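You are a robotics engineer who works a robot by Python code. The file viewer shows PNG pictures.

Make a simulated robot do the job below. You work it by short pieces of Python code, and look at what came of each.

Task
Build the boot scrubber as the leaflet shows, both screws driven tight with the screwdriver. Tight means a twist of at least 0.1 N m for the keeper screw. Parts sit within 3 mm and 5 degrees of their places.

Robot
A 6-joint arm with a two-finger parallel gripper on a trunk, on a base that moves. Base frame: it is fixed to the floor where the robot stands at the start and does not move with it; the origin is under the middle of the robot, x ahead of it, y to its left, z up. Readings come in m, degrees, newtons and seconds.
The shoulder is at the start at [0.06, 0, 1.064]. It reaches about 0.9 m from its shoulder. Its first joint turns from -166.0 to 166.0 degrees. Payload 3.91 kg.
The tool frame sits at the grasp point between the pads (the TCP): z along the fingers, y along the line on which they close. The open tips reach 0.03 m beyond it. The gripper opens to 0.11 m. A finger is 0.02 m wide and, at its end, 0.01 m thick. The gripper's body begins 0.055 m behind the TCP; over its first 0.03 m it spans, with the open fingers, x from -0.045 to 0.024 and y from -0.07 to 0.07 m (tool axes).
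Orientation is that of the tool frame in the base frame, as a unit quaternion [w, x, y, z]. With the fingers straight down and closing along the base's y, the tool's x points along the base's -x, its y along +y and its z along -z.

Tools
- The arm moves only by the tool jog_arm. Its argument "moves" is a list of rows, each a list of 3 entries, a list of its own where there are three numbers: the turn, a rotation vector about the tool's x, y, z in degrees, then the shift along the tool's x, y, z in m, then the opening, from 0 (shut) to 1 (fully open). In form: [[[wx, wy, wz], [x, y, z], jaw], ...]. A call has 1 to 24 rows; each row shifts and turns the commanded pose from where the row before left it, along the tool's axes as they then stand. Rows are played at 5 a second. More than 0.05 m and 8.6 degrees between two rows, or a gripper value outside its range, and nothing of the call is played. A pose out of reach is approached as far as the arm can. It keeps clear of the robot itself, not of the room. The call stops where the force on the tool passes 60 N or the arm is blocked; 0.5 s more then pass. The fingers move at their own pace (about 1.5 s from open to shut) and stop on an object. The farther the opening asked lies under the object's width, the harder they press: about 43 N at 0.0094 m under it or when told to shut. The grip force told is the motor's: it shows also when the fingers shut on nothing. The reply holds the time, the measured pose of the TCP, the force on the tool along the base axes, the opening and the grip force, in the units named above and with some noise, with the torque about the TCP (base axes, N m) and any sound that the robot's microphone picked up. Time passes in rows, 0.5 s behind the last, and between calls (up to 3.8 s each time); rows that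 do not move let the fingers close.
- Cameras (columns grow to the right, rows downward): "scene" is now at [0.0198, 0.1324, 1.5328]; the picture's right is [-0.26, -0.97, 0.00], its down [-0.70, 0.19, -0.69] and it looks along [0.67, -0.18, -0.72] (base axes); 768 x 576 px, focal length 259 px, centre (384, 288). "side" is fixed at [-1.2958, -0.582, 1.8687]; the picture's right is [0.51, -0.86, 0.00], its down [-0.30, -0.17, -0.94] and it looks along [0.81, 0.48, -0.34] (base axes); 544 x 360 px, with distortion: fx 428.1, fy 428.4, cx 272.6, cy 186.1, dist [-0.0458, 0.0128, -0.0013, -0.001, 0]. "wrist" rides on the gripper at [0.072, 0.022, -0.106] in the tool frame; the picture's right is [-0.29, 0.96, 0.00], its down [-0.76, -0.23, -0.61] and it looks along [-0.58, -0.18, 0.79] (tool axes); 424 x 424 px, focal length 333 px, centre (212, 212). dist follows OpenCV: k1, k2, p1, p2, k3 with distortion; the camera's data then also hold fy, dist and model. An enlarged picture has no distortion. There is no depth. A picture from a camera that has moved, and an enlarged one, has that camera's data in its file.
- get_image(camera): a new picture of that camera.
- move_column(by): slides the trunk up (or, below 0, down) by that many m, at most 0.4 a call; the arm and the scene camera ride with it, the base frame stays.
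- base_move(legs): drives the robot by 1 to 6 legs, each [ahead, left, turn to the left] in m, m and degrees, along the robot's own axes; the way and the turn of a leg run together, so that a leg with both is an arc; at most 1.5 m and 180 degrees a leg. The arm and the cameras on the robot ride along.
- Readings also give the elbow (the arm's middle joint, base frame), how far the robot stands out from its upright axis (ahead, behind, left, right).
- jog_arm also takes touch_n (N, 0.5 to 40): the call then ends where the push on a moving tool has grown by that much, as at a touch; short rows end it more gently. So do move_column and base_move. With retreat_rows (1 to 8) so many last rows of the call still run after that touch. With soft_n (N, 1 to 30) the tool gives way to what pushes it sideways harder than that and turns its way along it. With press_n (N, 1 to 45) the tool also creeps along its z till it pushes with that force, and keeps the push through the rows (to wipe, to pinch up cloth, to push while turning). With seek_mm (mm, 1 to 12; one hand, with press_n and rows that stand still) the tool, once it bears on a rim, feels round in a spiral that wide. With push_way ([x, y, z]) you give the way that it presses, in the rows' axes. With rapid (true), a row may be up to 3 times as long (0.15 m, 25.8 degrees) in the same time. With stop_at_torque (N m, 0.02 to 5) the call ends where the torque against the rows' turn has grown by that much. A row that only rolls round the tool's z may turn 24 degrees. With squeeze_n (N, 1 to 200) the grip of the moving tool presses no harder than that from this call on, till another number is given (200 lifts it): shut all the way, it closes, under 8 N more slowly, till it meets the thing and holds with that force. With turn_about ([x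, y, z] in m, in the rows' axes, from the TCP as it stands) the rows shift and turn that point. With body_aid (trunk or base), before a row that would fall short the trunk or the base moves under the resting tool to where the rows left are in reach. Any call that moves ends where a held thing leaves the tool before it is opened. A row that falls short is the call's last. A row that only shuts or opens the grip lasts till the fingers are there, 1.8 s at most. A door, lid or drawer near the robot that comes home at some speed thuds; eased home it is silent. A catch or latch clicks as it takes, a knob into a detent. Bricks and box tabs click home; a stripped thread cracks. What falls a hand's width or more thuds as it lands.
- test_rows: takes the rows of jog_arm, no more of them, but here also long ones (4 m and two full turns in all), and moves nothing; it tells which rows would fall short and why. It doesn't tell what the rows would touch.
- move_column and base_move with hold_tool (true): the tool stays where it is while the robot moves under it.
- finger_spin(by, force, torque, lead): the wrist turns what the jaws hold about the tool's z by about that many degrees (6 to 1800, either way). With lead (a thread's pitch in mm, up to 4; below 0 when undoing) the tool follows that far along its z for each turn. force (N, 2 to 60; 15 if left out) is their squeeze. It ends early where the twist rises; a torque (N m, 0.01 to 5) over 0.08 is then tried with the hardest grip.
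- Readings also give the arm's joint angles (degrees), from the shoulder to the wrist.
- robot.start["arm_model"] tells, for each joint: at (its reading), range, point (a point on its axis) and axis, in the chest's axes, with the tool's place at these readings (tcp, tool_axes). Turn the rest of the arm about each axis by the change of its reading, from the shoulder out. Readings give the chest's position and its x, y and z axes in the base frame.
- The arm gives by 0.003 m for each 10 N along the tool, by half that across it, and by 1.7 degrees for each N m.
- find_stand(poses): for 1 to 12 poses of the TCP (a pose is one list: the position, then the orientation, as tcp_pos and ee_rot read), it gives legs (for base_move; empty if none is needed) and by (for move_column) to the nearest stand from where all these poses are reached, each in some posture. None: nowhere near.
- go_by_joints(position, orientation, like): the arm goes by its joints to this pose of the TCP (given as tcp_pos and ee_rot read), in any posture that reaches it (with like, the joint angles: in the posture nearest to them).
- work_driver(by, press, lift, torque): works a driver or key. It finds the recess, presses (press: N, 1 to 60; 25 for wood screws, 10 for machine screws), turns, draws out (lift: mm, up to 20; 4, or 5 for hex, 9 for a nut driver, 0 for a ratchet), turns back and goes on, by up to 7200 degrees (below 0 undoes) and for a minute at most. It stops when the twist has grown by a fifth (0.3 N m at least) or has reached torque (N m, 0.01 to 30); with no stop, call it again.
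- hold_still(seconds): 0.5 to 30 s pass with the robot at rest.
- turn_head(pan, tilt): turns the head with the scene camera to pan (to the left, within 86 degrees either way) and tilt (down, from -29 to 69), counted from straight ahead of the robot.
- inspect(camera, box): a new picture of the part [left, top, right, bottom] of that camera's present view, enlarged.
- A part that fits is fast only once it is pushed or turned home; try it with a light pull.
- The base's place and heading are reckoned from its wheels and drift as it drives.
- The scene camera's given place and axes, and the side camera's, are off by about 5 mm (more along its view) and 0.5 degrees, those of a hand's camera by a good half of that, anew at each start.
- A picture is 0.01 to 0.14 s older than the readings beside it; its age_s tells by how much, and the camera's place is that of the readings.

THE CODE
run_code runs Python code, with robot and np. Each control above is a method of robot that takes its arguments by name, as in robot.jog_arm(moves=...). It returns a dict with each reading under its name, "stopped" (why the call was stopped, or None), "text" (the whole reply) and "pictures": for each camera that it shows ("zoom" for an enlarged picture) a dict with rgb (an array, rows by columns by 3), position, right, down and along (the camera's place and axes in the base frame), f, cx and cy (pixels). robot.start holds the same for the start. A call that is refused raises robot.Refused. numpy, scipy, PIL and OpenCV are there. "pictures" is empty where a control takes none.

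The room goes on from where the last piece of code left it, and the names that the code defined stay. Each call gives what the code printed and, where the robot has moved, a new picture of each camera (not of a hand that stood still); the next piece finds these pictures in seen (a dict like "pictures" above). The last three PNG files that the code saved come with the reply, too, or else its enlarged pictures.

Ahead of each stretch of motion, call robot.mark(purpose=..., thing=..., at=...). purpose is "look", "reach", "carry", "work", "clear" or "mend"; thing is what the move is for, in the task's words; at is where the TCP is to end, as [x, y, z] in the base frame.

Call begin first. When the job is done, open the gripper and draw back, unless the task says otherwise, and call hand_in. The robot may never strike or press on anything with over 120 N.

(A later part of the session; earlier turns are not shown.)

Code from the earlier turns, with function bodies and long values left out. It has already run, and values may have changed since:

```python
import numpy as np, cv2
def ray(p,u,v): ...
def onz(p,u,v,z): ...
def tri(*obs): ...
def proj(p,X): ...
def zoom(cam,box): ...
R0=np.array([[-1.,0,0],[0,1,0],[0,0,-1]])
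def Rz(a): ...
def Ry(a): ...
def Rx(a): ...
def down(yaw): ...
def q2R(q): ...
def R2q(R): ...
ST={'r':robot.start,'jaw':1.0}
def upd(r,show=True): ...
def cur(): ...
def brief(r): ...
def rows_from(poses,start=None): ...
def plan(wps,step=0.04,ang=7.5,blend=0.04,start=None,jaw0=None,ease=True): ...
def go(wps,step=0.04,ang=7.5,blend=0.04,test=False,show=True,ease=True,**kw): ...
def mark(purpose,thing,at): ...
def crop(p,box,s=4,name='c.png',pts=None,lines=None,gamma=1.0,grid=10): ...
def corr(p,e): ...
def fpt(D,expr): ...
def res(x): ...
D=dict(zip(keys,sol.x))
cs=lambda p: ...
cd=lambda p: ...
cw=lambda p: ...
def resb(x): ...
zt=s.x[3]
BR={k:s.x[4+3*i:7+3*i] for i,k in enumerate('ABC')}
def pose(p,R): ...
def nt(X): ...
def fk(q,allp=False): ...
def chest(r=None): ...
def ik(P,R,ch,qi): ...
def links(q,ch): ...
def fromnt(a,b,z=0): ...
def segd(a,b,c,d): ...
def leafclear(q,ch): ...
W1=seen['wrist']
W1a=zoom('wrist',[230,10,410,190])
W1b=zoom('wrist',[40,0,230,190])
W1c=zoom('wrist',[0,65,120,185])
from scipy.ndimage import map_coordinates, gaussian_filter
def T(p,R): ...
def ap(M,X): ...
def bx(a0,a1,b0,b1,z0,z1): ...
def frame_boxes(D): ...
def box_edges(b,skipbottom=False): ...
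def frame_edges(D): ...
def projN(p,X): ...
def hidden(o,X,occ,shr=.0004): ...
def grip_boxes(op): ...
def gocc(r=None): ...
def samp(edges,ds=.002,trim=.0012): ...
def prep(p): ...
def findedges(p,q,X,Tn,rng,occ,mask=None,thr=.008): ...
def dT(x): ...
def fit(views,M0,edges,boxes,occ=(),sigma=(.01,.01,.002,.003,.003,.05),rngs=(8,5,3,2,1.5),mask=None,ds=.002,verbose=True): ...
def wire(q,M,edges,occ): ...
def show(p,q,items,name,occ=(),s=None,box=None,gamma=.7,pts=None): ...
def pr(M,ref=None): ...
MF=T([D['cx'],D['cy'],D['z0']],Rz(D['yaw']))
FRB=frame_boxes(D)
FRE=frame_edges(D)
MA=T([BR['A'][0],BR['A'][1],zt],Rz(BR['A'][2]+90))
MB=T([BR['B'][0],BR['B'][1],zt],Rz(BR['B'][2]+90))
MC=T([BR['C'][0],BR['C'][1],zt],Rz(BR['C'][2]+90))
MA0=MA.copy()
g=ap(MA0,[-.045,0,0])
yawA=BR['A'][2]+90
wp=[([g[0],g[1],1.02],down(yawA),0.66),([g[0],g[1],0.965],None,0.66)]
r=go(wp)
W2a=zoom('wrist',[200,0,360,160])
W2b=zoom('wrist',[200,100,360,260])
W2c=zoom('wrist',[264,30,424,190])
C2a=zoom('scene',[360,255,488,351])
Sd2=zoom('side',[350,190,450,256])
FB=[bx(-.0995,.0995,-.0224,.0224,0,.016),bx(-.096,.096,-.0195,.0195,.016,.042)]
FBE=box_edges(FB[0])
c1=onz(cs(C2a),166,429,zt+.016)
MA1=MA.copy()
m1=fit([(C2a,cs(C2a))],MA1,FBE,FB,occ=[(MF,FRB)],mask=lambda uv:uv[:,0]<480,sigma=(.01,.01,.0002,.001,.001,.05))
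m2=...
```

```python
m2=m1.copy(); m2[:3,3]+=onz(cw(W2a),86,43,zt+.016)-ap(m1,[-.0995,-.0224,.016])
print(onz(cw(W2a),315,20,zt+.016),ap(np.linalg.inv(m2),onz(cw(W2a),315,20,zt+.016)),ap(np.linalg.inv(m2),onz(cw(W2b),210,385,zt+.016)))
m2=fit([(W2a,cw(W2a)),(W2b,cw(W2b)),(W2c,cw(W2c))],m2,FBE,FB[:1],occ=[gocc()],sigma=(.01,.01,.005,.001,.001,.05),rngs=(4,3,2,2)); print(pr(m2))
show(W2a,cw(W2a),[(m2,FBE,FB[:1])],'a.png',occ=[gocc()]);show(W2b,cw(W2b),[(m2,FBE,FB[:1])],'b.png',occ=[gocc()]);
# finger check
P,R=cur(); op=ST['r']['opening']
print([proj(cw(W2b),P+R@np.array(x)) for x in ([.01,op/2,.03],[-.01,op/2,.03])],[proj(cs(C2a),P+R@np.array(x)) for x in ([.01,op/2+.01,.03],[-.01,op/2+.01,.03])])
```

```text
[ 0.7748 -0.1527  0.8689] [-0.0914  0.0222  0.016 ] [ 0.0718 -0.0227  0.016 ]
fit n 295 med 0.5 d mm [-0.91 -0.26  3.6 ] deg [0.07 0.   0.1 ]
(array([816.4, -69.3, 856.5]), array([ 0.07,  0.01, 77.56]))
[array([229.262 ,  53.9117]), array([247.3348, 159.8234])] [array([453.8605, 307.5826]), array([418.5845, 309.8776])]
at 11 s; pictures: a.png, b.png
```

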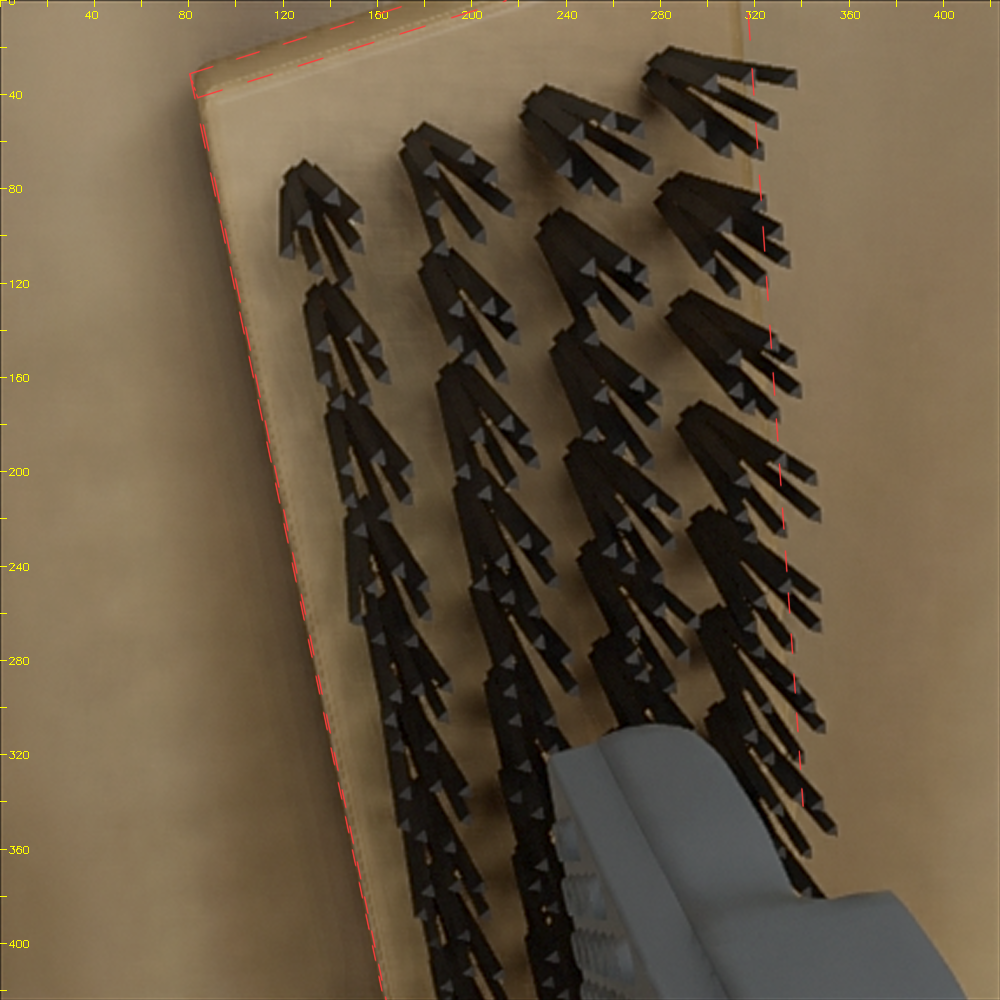

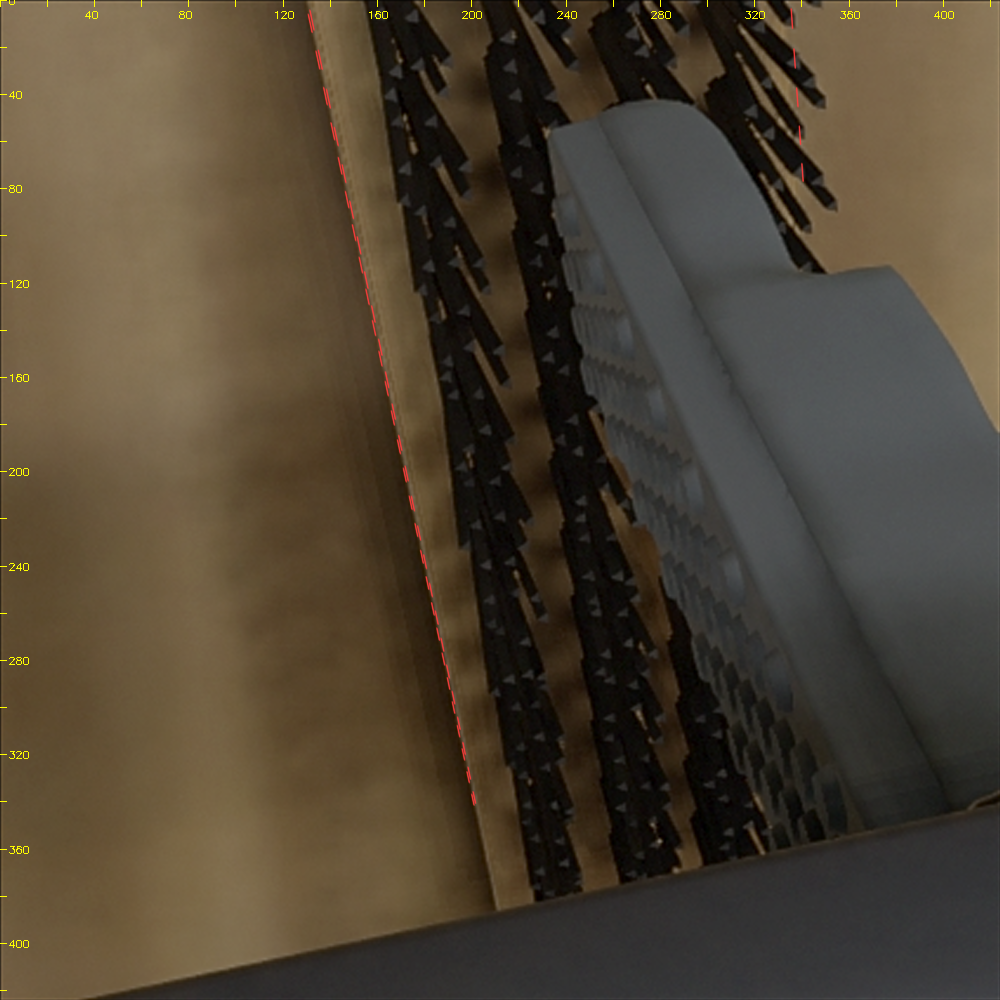

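```python
MA=T([.8168,-.0688,zt],Rz(77.5))
g=ap(MA,[-.045,0,0])
mark('reach','floor brush 1',[g[0],g[1],0.913])
r=go([([g[0],g[1],0.95],down(77.5),0.62),([g[0],g[1],0.913],None,0.58)],step=0.02,blend=0.015)
def jaw(j,**kw):
    r=robot.jog_arm(moves=[[[0,0,0],[0,0,0],float(j)]],**kw); ST['jaw']=j; return upd(r)
r=jaw(0.22)
```

```text
t 12.9 tcp [0.808, -0.1123, 0.9108] rpy [-0.2 -0.  78. ] F [0.3, 0.0, -0.5] T [-0.03, -0.01, 0.02] open 0.0637 grip 0.1 stopped None
   J [18.7, 54.1, 0.0, 82.5, 0.0, 43.2, -96.8] base [0.2851, 0.0445, -0.1] chest z 1.1437
   > joints allow a turn about the tool's z of: [270.0, -70.0]
t 13.7 tcp [0.8082, -0.1126, 0.9122] rpy [-0.2 -0.  78. ] F [0.3, 0.0, -0.8] T [-0.05, 0.04, -0.05] open 0.0384 grip 43.0 stopped None
   J [18.7, 54.0, 0.0, 82.5, 0.0, 43.3, -96.8] base [0.2851, 0.0445, -0.1] chest z 1.1437
   > mean force: [-0.36, -0.07, 0.03]
   > joints allow a turn about the tool's z of: [270.0, -70.0]
at 14 s; pictures: scene, wrist, side
```

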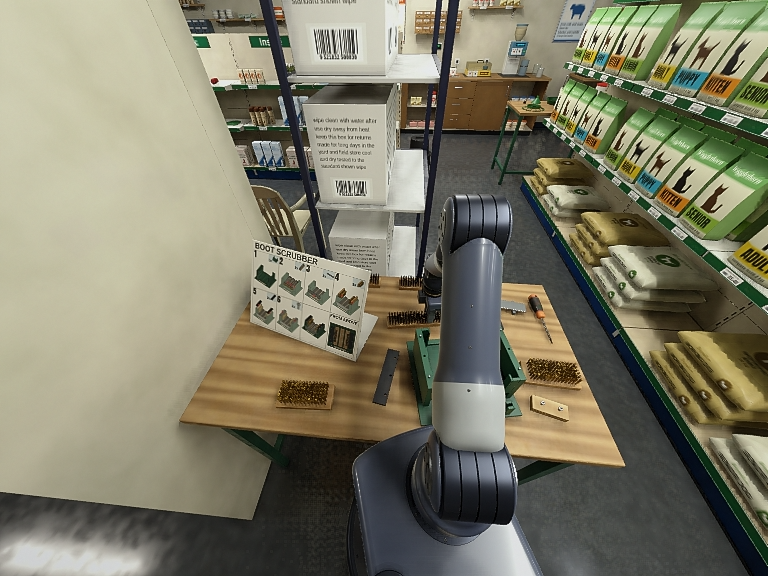

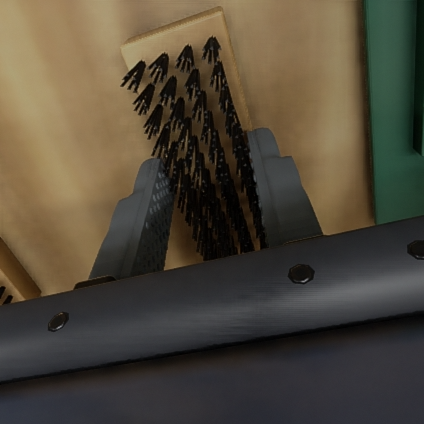

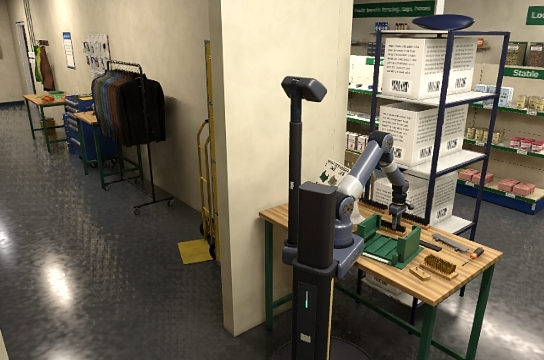

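```python
def camtool(p,P,R): return R.T@(p['position']-P),R.T@np.array([p['right'],p['down'],p['along']]).T
P,R=cur(); W3=seen['wrist']
print(camtool(W3,P,R)); print(camtool(robot.start['pictures']['wrist'],np.array(robot.start['tcp_pos']),R0))
CAMP=np.array([.0725,.022,-.106]); CAMA=np.array([[-0.2921,0.9564,0],[-0.7591,-0.2316,-0.6084],[-0.5817,-0.178,0.7937]]).T
U,_,Vt=np.linalg.svd(CAMA);CAMA=U@Vt
EW=np.zeros(6)
def tc(p,M=np.eye(4)):
    q=dict(p); q['position']=ap(M,CAMP); q['right'],q['down'],q['along']=(M[:3,:3]@CAMA).T
    return corr(q,EW)
def MT(): return T(*cur())
def tocc(): return (np.eye(4),grip_boxes(ST['r']['opening']))
W3a=zoom('wrist',[105,0,265,160]); W3b=zoom('wrist',[130,110,290,270])
HA=np.linalg.inv(MT())@MA
show(W3a,tc(W3a),[(HA,FBE,FB[:1])],'a.png',occ=[tocc()]);show(W3b,tc(W3b),[(HA,FBE,FB[:1])],'b.png',occ=[tocc()]);
```

```text
(array([ 0.0712,  0.0234, -0.1066]), array([[-0.2918, -0.7602, -0.5803],
       [ 0.9564, -0.2316, -0.1776],
       [ 0.0007, -0.607 ,  0.7947]]))
(array([ 0.0735,  0.0226, -0.1056]), array([[-0.2921, -0.7591, -0.5817],
       [ 0.9564, -0.2316, -0.178 ],
       [ 0.0004, -0.6084,  0.7937]]))
at 14 s; pictures: a.png, b.png
```

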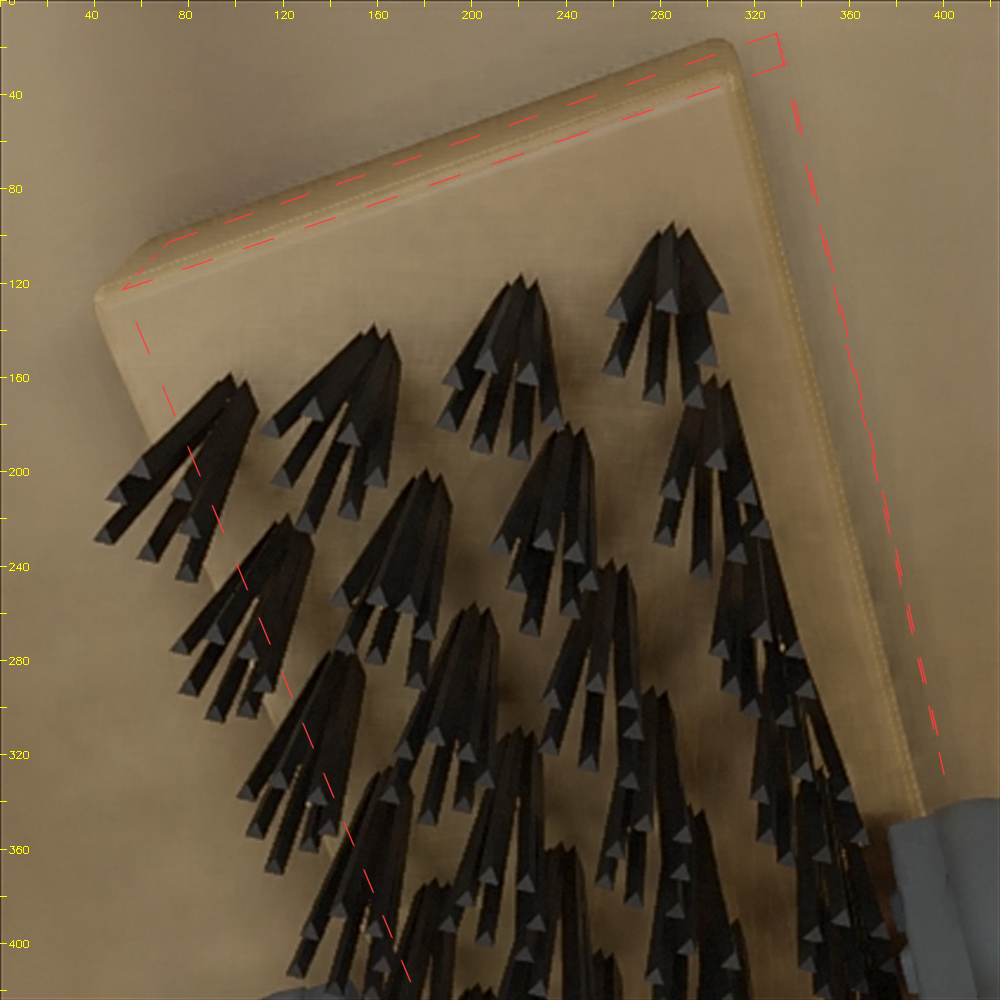

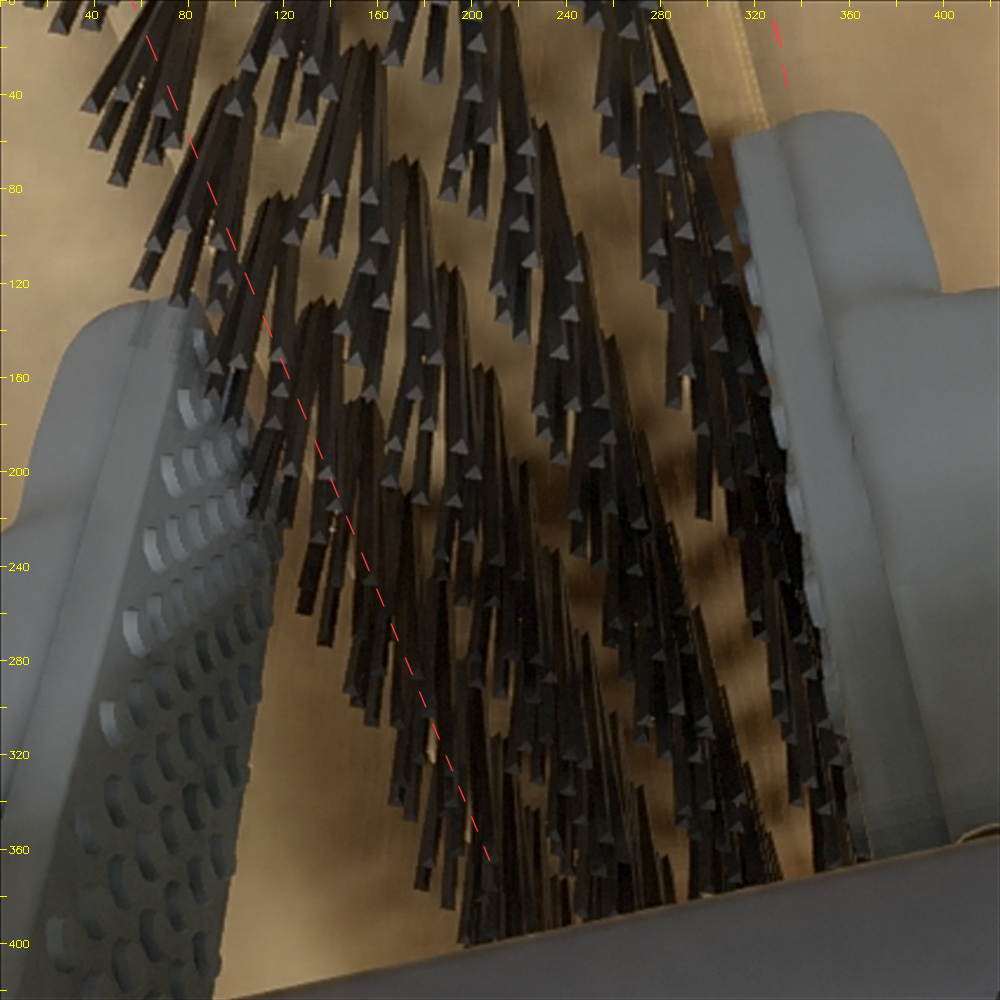

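```python
W3c=zoom('wrist',[0,190,212,402]); W3d=zoom('wrist',[212,150,424,362])
def pts_on_edge(p,a,b,rng=3,k=40):
    a=np.array(a,float);b=np.array(b,float);tg=(b-a)/np.linalg.norm(b-a);nr=np.array([-tg[1],tg[0]]);g=prep(p);out=[]
    ss=np.arange(-rng-1,rng+1.01,.25)
    for s_ in np.linspace(0,1,k):
        c=a+s_*(b-a);prof=0
        for off in (-2,-1,0,1,2):
            C=c+ss[:,None]*nr+off*tg-.5
            prof=prof+np.stack([map_coordinates(g[...,ch],[C[:,1],C[:,0]],order=1,mode='nearest') for ch in range(3)],-1)
        gr=np.linalg.norm(prof[4:]-prof[:-4],axis=1);j=gr[1:-1].argmax()+1
        den=gr[j-1]-2*gr[j]+gr[j+1]; dl=.5*(gr[j-1]-gr[j+1])/den if den<0 else 0
        out.append(c+(ss[2:-2][j]+.25*dl)*nr)
    out=np.array(out); vx,vy,x0,y0=cv2.fitLine(out.astype(np.float32),cv2.DIST_HUBER,0.5,.01,.01).ravel()
    d=np.array([vx,vy]);o=np.array([x0,y0]); e=(out-o)@[-vy,vx]
    return o+d*((a-o)@d),o+d*((b-o)@d),float(np.median(np.abs(e)))
L_=pts_on_edge(W1,(3,302.5),(420,216),4,120); print(L_)
finger=[(W1a,.1098,1,240.4,232.5),(W1b,.1098,-1,111.7,393.8),(W1c,.1098,-1,318,393),(W2b,.0734,1,233.2,54.7),(W3b,.0384,1,310.9,59.8),(W3b,.0384,-1,81,125.5)]
for p,op,s_,u,v in finger: print(op,s_,(proj(tc(p),[.01,s_*op/2,.03])-[u,v])/p['f']*147)
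k=1/2.358
eR=pts_on_edge(W3a,(316,45),(390,335),3); eN=pts_on_edge(W3a,(75,96.5),(295,19),3); eL=pts_on_edge(W3a,(43,135),(62,182),3)
print(eR,eN,eL)
crop(W3a,(0,0,424,424),2.4,'a.png',lines=[eR[:2],eN[:2],eL[:2]],gamma=.7,grid=20)
crop(W3,(0,0,424,424),2.4,'b.png',lines=[L_[:2]],gamma=.6,grid=20)
def to_z(p,uv,z): return onz(tc(p),uv[0],uv[1],z)
zb=0.9118-zt
print('R',to_z(W3a,eR[0],zb-.015),to_z(W3a,eR[1],zb-.015),'N',to_z(W3a,eN[0],zb-.0008),to_z(W3a,eN[1],zb-.0008),'L',to_z(W3a,eL[0],zb-.0152),to_z(W3a,eL[1],zb-.0152))
```

```text
(array([  3.4376, 304.5637]), array([420.046 , 216.2169]), 0.12861565361100177)
0.1098 1 [-0.1088 -0.0306]
0.1098 -1 [ 2.3316 -0.5944]
0.1098 -1 [ 2.364 -0.49 ]
0.0734 1 [0.0498 0.1254]
0.0384 1 [ 0.2713 -0.152 ]
0.0384 -1 [ 2.2004 -0.8716]
(array([313.1523,  45.7597]), array([390.2891, 334.9229]), 0.7323061812008321) (array([75.0315, 96.5883]), array([294.7453,  18.2855]), 0.028728597623093287) (array([ 41.2534, 135.7609]), array([ 61.4934, 182.2207]), 0.05652724994698991)
R [0.0532 0.0206 0.0439] [0.0059 0.0215 0.0439] N [ 0.0558 -0.0195  0.0581] [0.0558 0.0187 0.0581] L [ 0.0538 -0.0232  0.0437] [ 0.0466 -0.0232  0.0437]
at 14 s; pictures: a.png, b.png
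```

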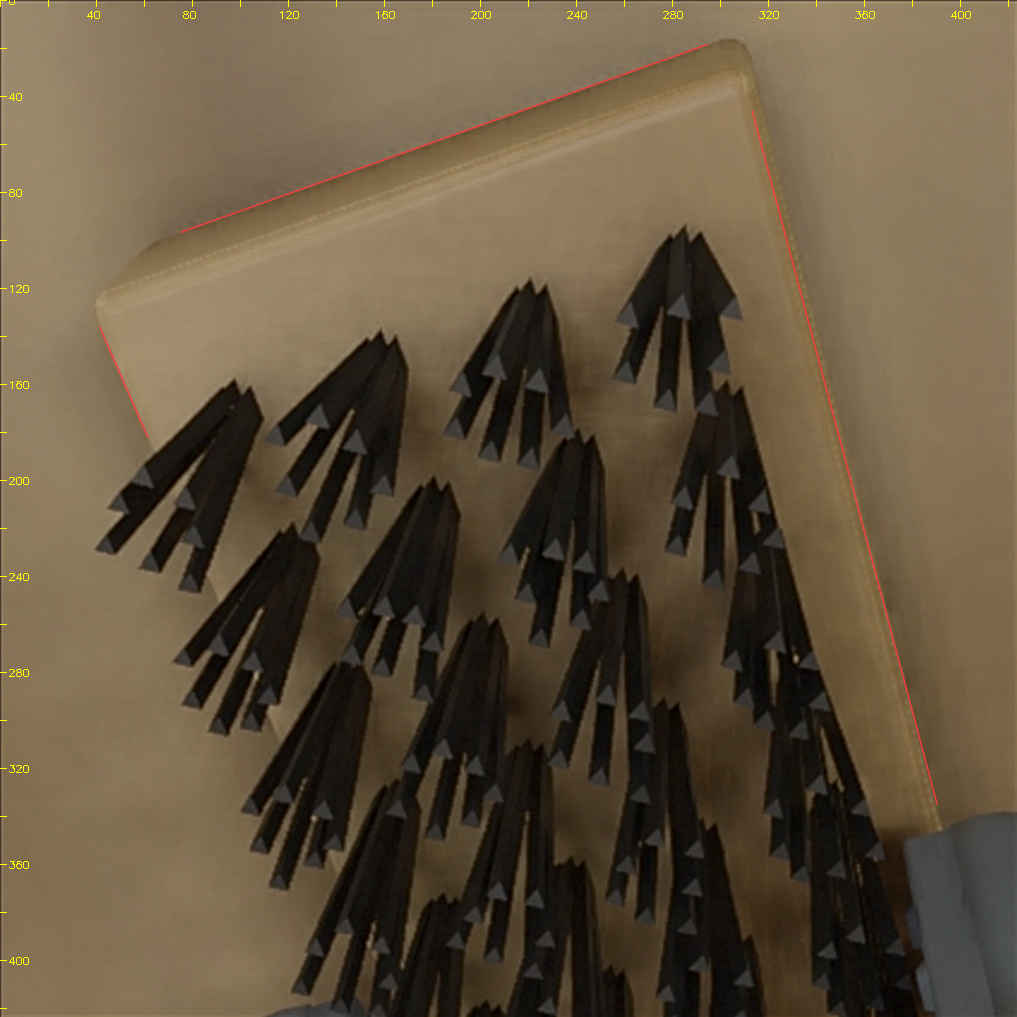

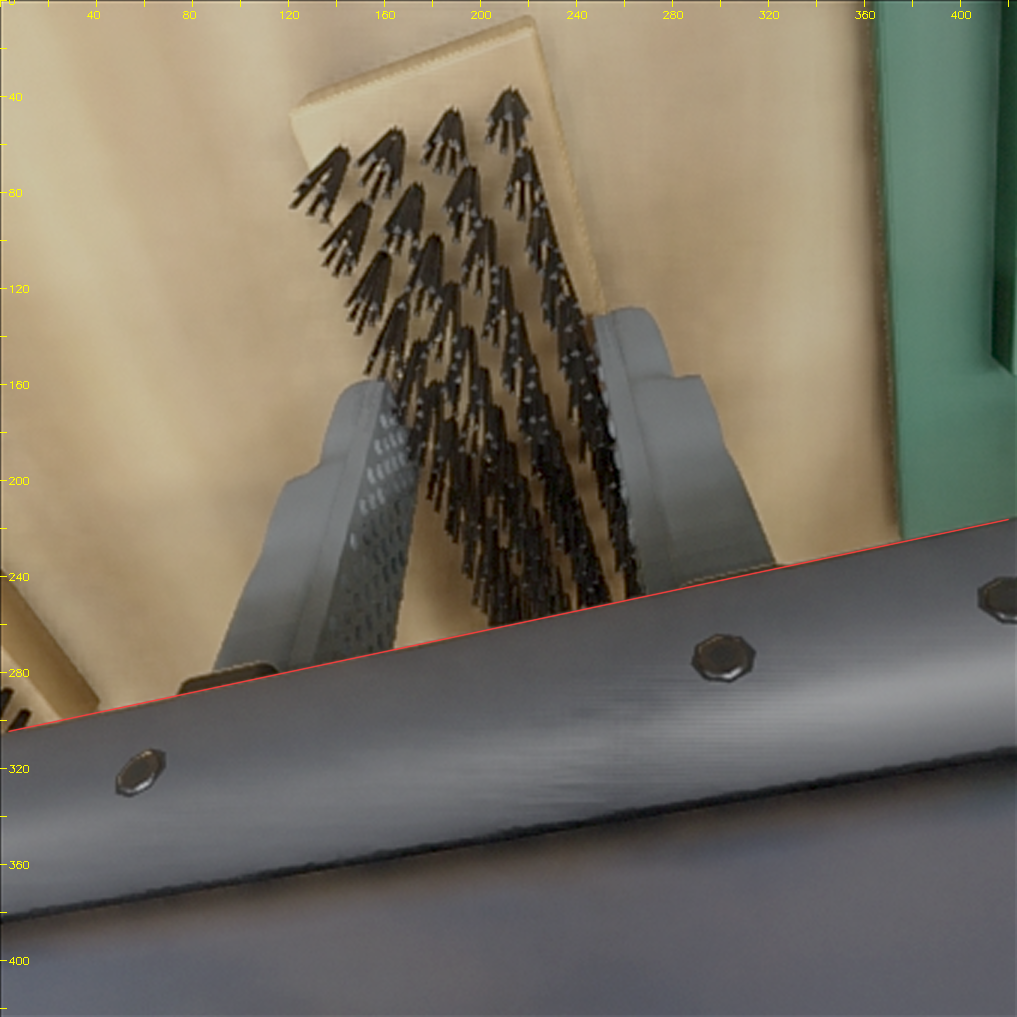

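```python
CAMP=np.array([.0725,.0231,-.106])
for k_ in D:
    if k_ not in('cx','cy','yaw','z0'): D[k_]*=1.004
D['An']=-.10075;D['Af']=.10075
FRB=frame_boxes(D);FRE=frame_edges(D)
FB=[bx(-.1,.1,-.0225,.0225,0,.016),bx(-.096,.096,-.0195,.0195,.016,.042)]; FBE=box_edges(FB[0])
MF=T([D['cx']+.005,D['cy'],D['z0']],Rz(D['yaw']))
HA=T([.056-.1,0,.0592],R0)
bayb=(D['d2']+D['d3'])/2; print(bayb,D['d3']-D['d2'])
def tool_for(Mobj,H): 
    M=Mobj@np.linalg.inv(H); return M[:3,3],M[:3,:3]
p1,R1=tool_for(MF@T([0,bayb-.003,.14],np.eye(3)),HA); print(p1)
P,R=cur()
wp=[(P+[0,0,.10],None,None),(P+[-.05,0,.165],down(60)),(p1+[0.03,0,.02],down(-5)),(p1,R1)]
mark('carry','floor brush 1',tool_for(MF@T([0,bayb,0],np.eye(3)),HA)[0])
r=go(wp,blend=.05)
```

```text
0.05613794621651292 0.04645538563587075
[ 0.5635 -0.0676  1.0608]
t 17.7 tcp [0.5631, -0.0674, 1.0614] rpy [  0.4   0.3 -10.4] F [0.4, 0.2, -2.4] T [0.04, 0.06, 0.03] open 0.0383 grip 43.1 stopped None
   J [27.5, 6.5, 0.0, 124.4, 0.3, 49.4, -17.3] base [0.2851, 0.0445, -0.1] chest z 1.1437
   > joints allow a turn about the tool's z of: [190.0, -150.0]
at 18 s; pictures: scene, wrist, side
```

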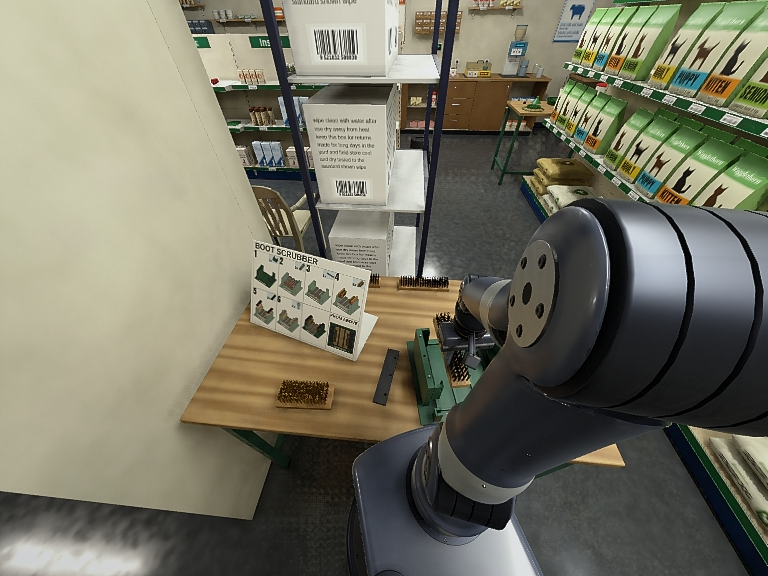

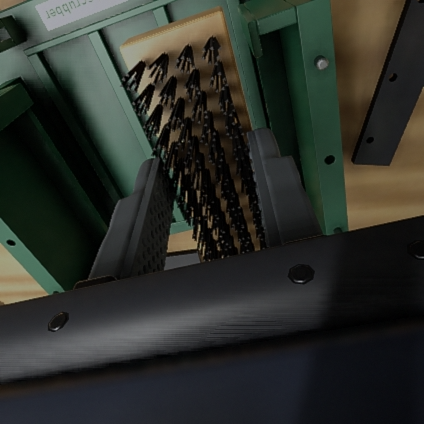

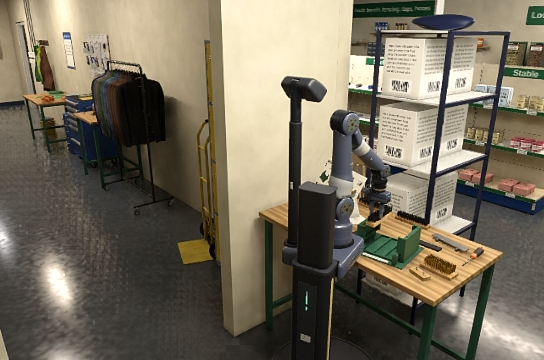

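```python
def tiles(boxes=((0,0,160,160),(132,0,292,160),(264,0,424,160),(0,140,160,300),(132,120,292,280),(264,110,424,270))):
    full=robot.get_image(camera='wrist')['pictures']['wrist']
    return full,[zoom('wrist',b) for b in boxes]
def fitframe(full,tl,occ,M0=None,sigma=(.008,.008,.004,.01,.01,.02),first=(6,4,3,2),**kw):
    M0=np.linalg.inv(MT())@MF if M0 is None else M0
    M1=fit([(full,tc(full))],M0,FRE,FRB,occ=occ,sigma=sigma,rngs=first,**kw) if first else M0
    return fit([(p,tc(p)) for p in tl],M1,FRE,FRB,occ=occ,sigma=sigma,rngs=(4,3,2,1.5),**kw)
Wf,Wt=tiles()
occ=[tocc(),(HA,FB)]
TF=fitframe(Wf,Wt,occ)
print('frame in base',pr(MT()@TF),'brush in frame',pr(HA,TF))
show(Wf,tc(Wf),[(TF,FRE,FRB),(HA,FBE,FB)],'a.png',occ=[tocc()],gamma=.55)
show(Wt[0],tc(Wt[0]),[(TF,FRE,FRB),(HA,FBE,FB)],'b.png',occ=[tocc()],gamma=.55)
show(Wt[2],tc(Wt[2]),[(TF,FRE,FRB),(HA,FBE,FB)],'c.png',occ=[tocc()],gamma=.55);
LOG=[(Wf,Wt,MT(),TF,list(occ))]
```

```text
fit n 570 med 0.27 d mm [-0.19  1.09 -1.1 ] deg [0.17 0.42 0.09]
fit n 637 med 0.44 d mm [-0.21  0.5   0.55] deg [0.3  0.01 0.05]
frame in base (array([ 597.2, -126.1,  861. ]), array([  0.47,   0.43, -10.09])) brush in frame (array([ -1.2,  53.1, 140.5]), array([-0.03, -0.16, -0.35]))
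at 18 s; pictures: a.png, b.png, c.png
```

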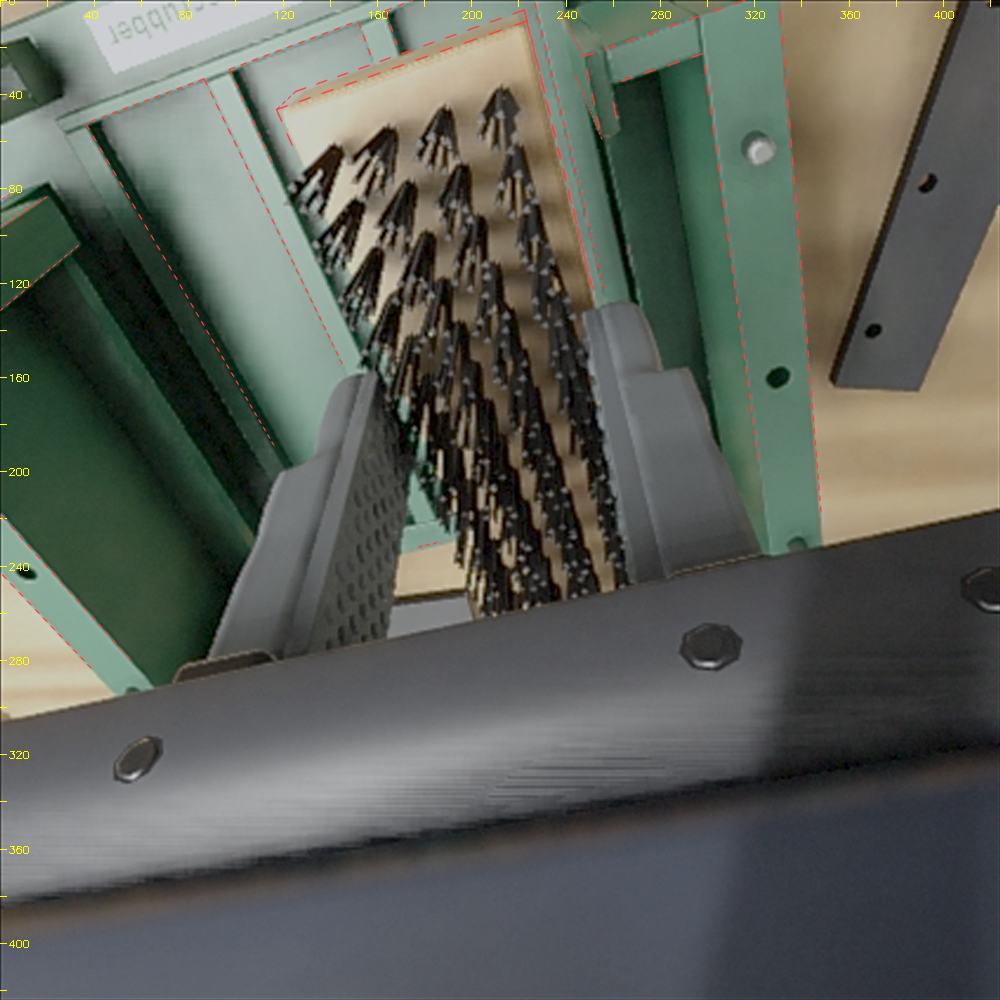

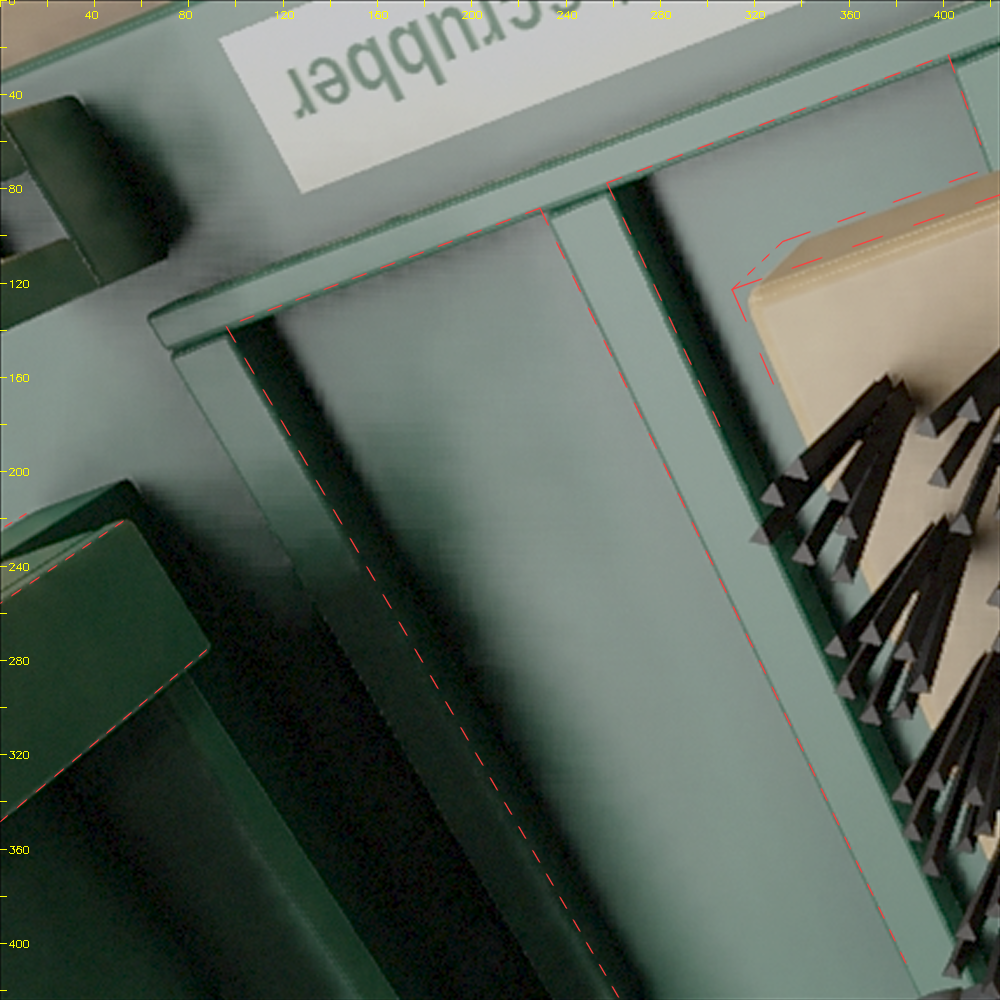

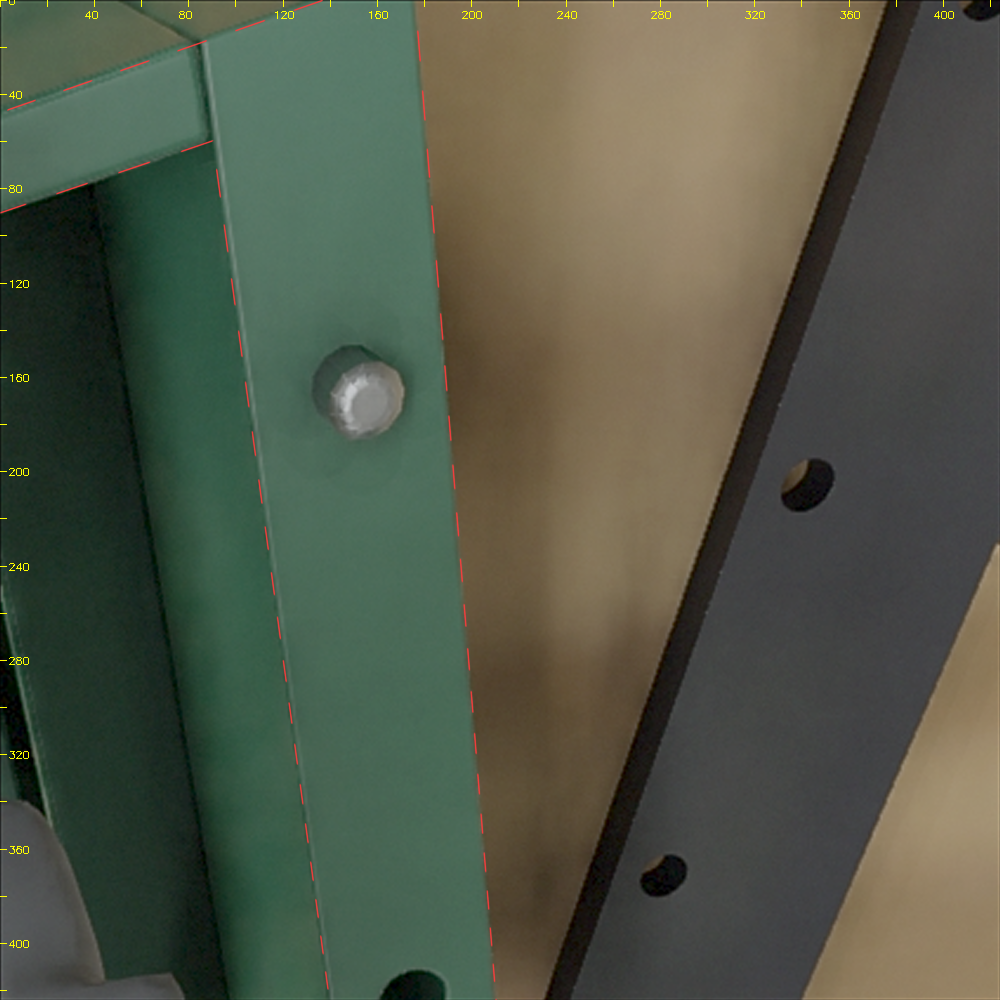

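```python
def rel(Ms,jaws=None,step=.04,ang=7.5,blend=.03,ease=True,show=True,**kw):
    """Ms: tool poses in the present tool frame"""
    st=(np.zeros(3),np.eye(3))
    poses=plan([(M[:3,3],M[:3,:3],None if jaws is None else jaws[i]) for i,M in enumerate(Ms)],step,ang,blend,start=st,ease=ease)
    rows=rows_from(poses,st)
    for i in range(0,len(rows),24):
        r=robot.jog_arm(moves=rows[i:i+24],**kw); ST['jaw']=rows[min(i+23,len(rows)-1)][2]; upd(r,show)
        if r['stopped']: break
    return r
inv=np.linalg.inv
W4a=zoom('wrist',[105,0,265,160])
def brush_end(p,zb):
    eR=pts_on_edge(p,(317,45),(391,335),3); eN=pts_on_edge(p,(75,96.5),(295,19),5); eL=pts_on_edge(p,(43,135),(62,182),5)
    print('R',to_z(p,eR[0],zb-.015),to_z(p,eR[1],zb-.015),'N',to_z(p,eN[0],zb-.0008),to_z(p,eN[1],zb-.0008),'L',to_z(p,eL[0],zb-.0152),to_z(p,eL[1],zb-.0152))
brush_end(W3a,.0592);brush_end(W4a,.0592)
MF=T([.5972,-.1261,.8612],Rz(-10.1))
Md=T([0,bayb,.019],Rx(3))
r=rel([TF@Md@inv(HA)],step=.03)
Wf,Wt=tiles(); TF=fitframe(Wf,Wt,occ)
print('frame in base',pr(MT()@TF),'brush in frame',pr(HA,TF))
W5a=zoom('wrist',[105,0,265,160]);brush_end(W5a,.0592)
show(Wf,tc(Wf),[(TF,FRE,FRB),(HA,FBE,FB)],'a.png',occ=[tocc()],gamma=.55)
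show(W5a,tc(W5a),[(TF,FRE,FRB),(HA,FBE,FB)],'b.png',occ=[tocc()],gamma=.55)
LOG.append((Wf,Wt,MT(),TF,list(occ)))
```

```text
R [0.0531 0.0219 0.0442] [0.0057 0.0226 0.0442] N [ 0.0558 -0.0185  0.0584] [0.0558 0.0198 0.0584] L [ 0.0538 -0.0222  0.044 ] [ 0.0466 -0.0222  0.044 ]
R [0.0531 0.0222 0.0442] [0.0057 0.0222 0.0442] N [ 0.0558 -0.0185  0.0584] [0.0558 0.0198 0.0584] L [ 0.0538 -0.0223  0.044 ] [ 0.0466 -0.0223  0.044 ]
t 19.3 tcp [0.5648, -0.0678, 0.9387] rpy [  2.8   0.4 -10.1] F [1.0, 0.5, -1.3] T [-0.01, 0.04, 0.01] open 0.0383 grip 43.7 stopped None
   J [29.4, 31.2, 0.0, 128.8, 7.0, 21.4, -26.2] base [0.2851, 0.0445, -0.1] chest z 1.1437
   > joints allow a turn about the tool's z of: [200.0, -140.0]
fit n 322 med 0.41 d mm [ 0.2  -0.9  -1.66] deg [ 0.23  0.09 -0.6 ]
fit n 413 med 0.55 d mm [ 0.04 -0.27 -0.19] deg [-0.22  0.14  0.12]
frame in base (array([ 597.2, -127.3,  859.3]), array([  0.01,   0.22, -10.58])) brush in frame (array([ 0.7, 55.8, 19.9]), array([2.83, 0.14, 0.49]))
R [0.053  0.0225 0.0442] [0.0057 0.0232 0.0442] N [ 0.0558 -0.0185  0.0584] [0.0558 0.0198 0.0584] L [ 0.0538 -0.0223  0.044 ] [ 0.0466 -0.0223  0.044 ]
at 19 s; pictures: scene, wrist, side, a.png, b.png
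```

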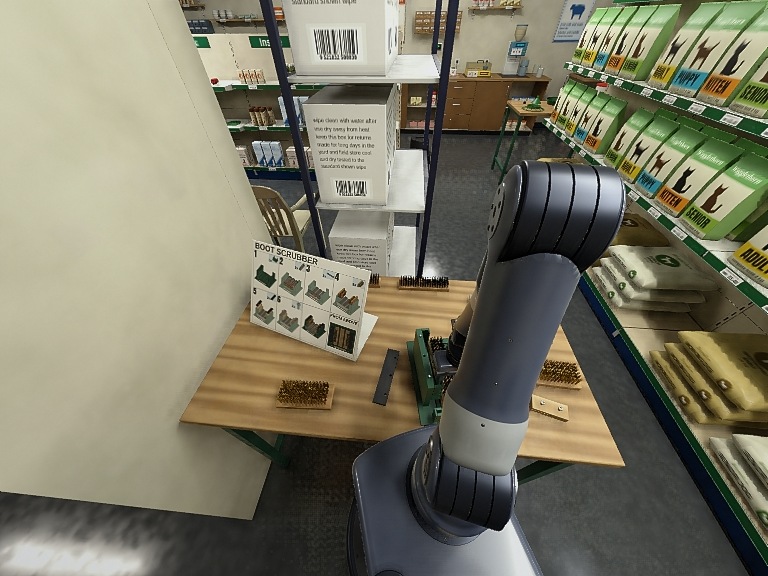

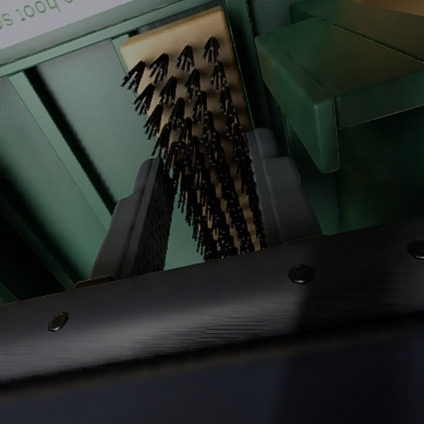

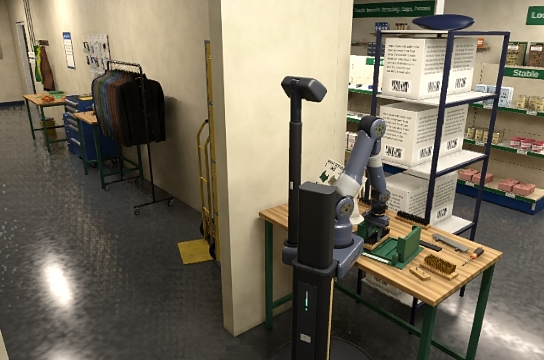

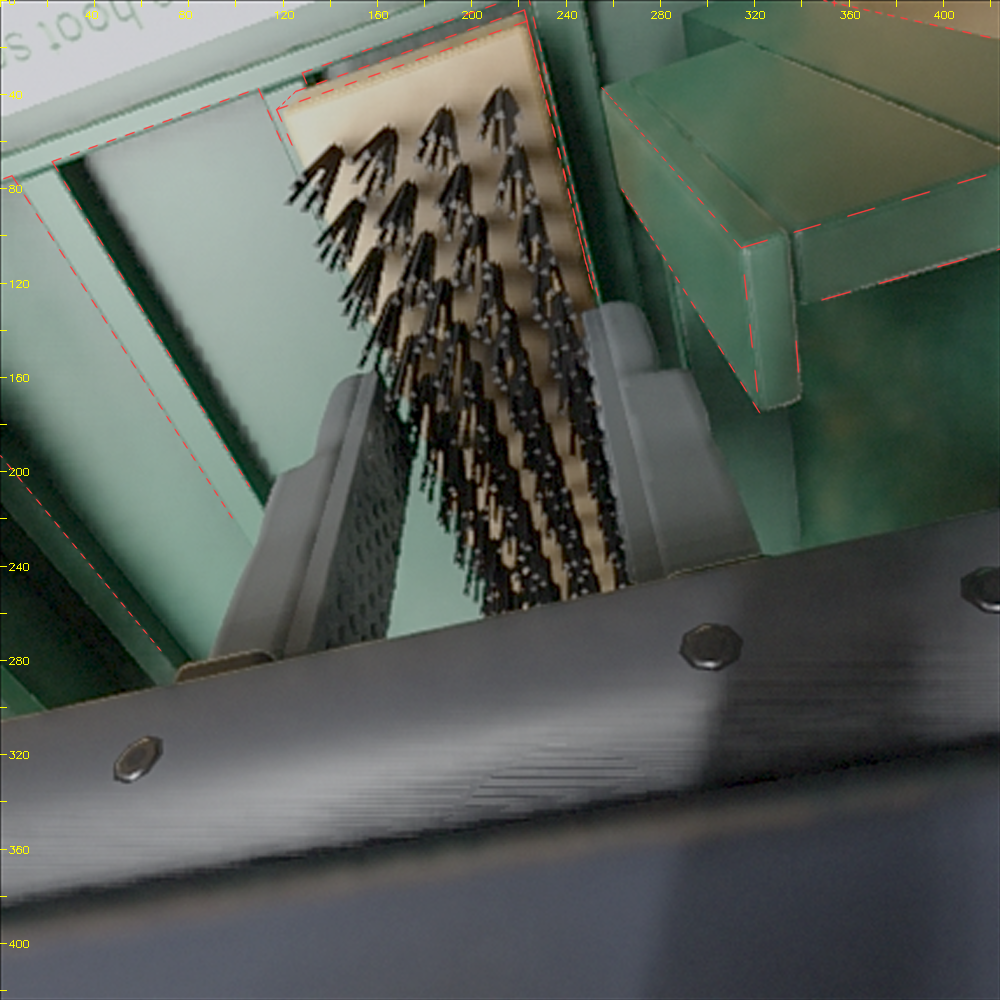

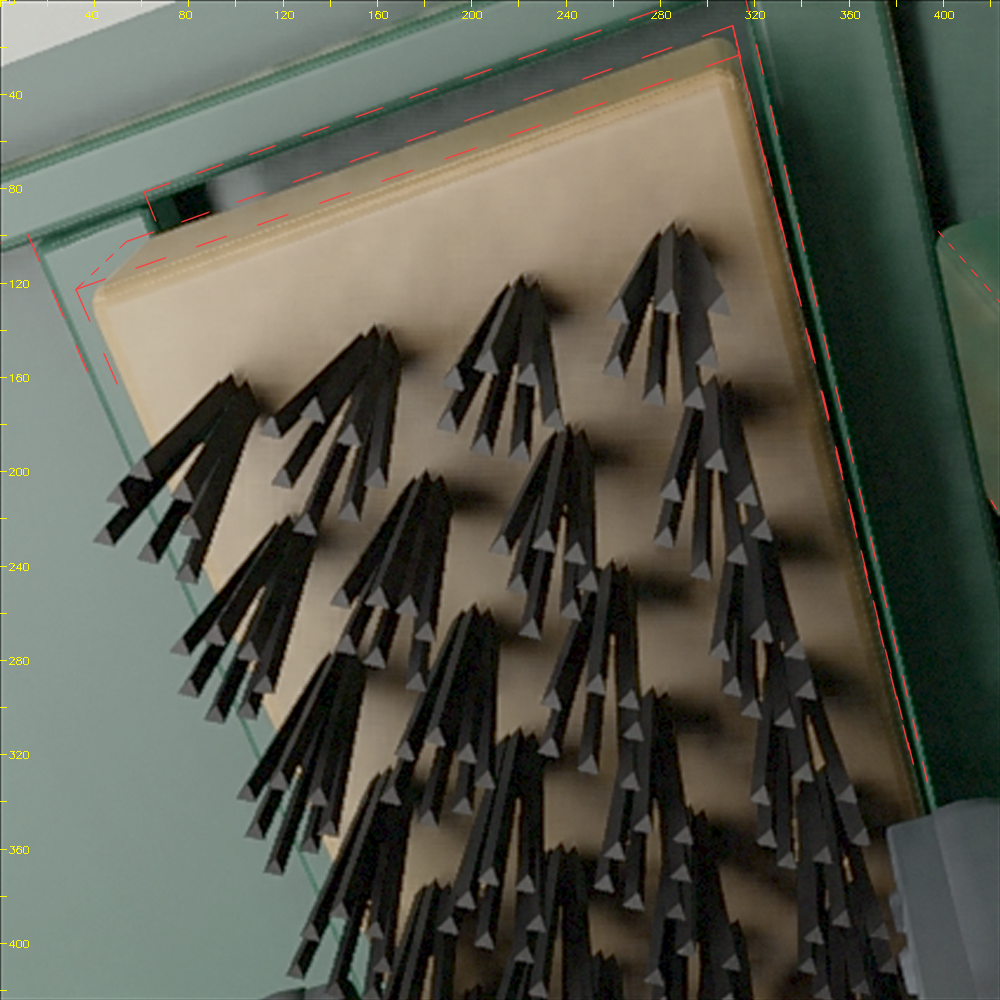

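```python
HA=T([.0558-.1,0,.0592],R0); occ=[tocc(),(HA,FB)]
Md=T([0,bayb+.0002,.0135],Rx(3))
r=rel([TF@Md@inv(HA)],step=.003,touch_n=4)
Wf,Wt=tiles(); TF=fitframe(Wf,Wt,occ)
print('frame in base',pr(MT()@TF),'brush in frame',pr(HA,TF))
W5a=zoom('wrist',[105,0,265,160])
show(W5a,tc(W5a),[(TF,FRE,FRB),(HA,FBE,FB)],'b.png',occ=[tocc()],gamma=.55)
show(Wt[0],tc(Wt[0]),[(TF,FRE,FRB),(HA,FBE,FB)],'a.png',occ=[tocc()],gamma=.55)
LOG.append((Wf,Wt,MT(),TF,list(occ)))
```

```text
t 21.0 tcp [0.5635, -0.0666, 0.9327] rpy [  3.1   0.3 -10.6] F [0.8, 0.0, -1.2] T [-0.02, 0.09, 0.01] open 0.0383 grip 42.8 stopped None
   J [29.4, 32.8, 0.0, 129.0, 8.7, 19.6, -27.3] base [0.2851, 0.0445, -0.1] chest z 1.1437
   > joints allow a turn about the tool's z of: [200.0, -140.0]
fit n 312 med 0.45 d mm [-0.98 -1.33 -0.62] deg [ 0.21  0.13 -0.56]
fit n 381 med 0.6 d mm [ 0.13 -0.02  0.28] deg [ 0.04 -0.15 -0.03]
frame in base (array([ 596.1, -127.3,  860.9]), array([  0.25,  -0.01, -10.69])) brush in frame (array([ 0.6, 56.9, 12.3]), array([2.84, 0.3 , 0.13]))
at 21 s; pictures: scene, wrist, side, b.png, a.png
```

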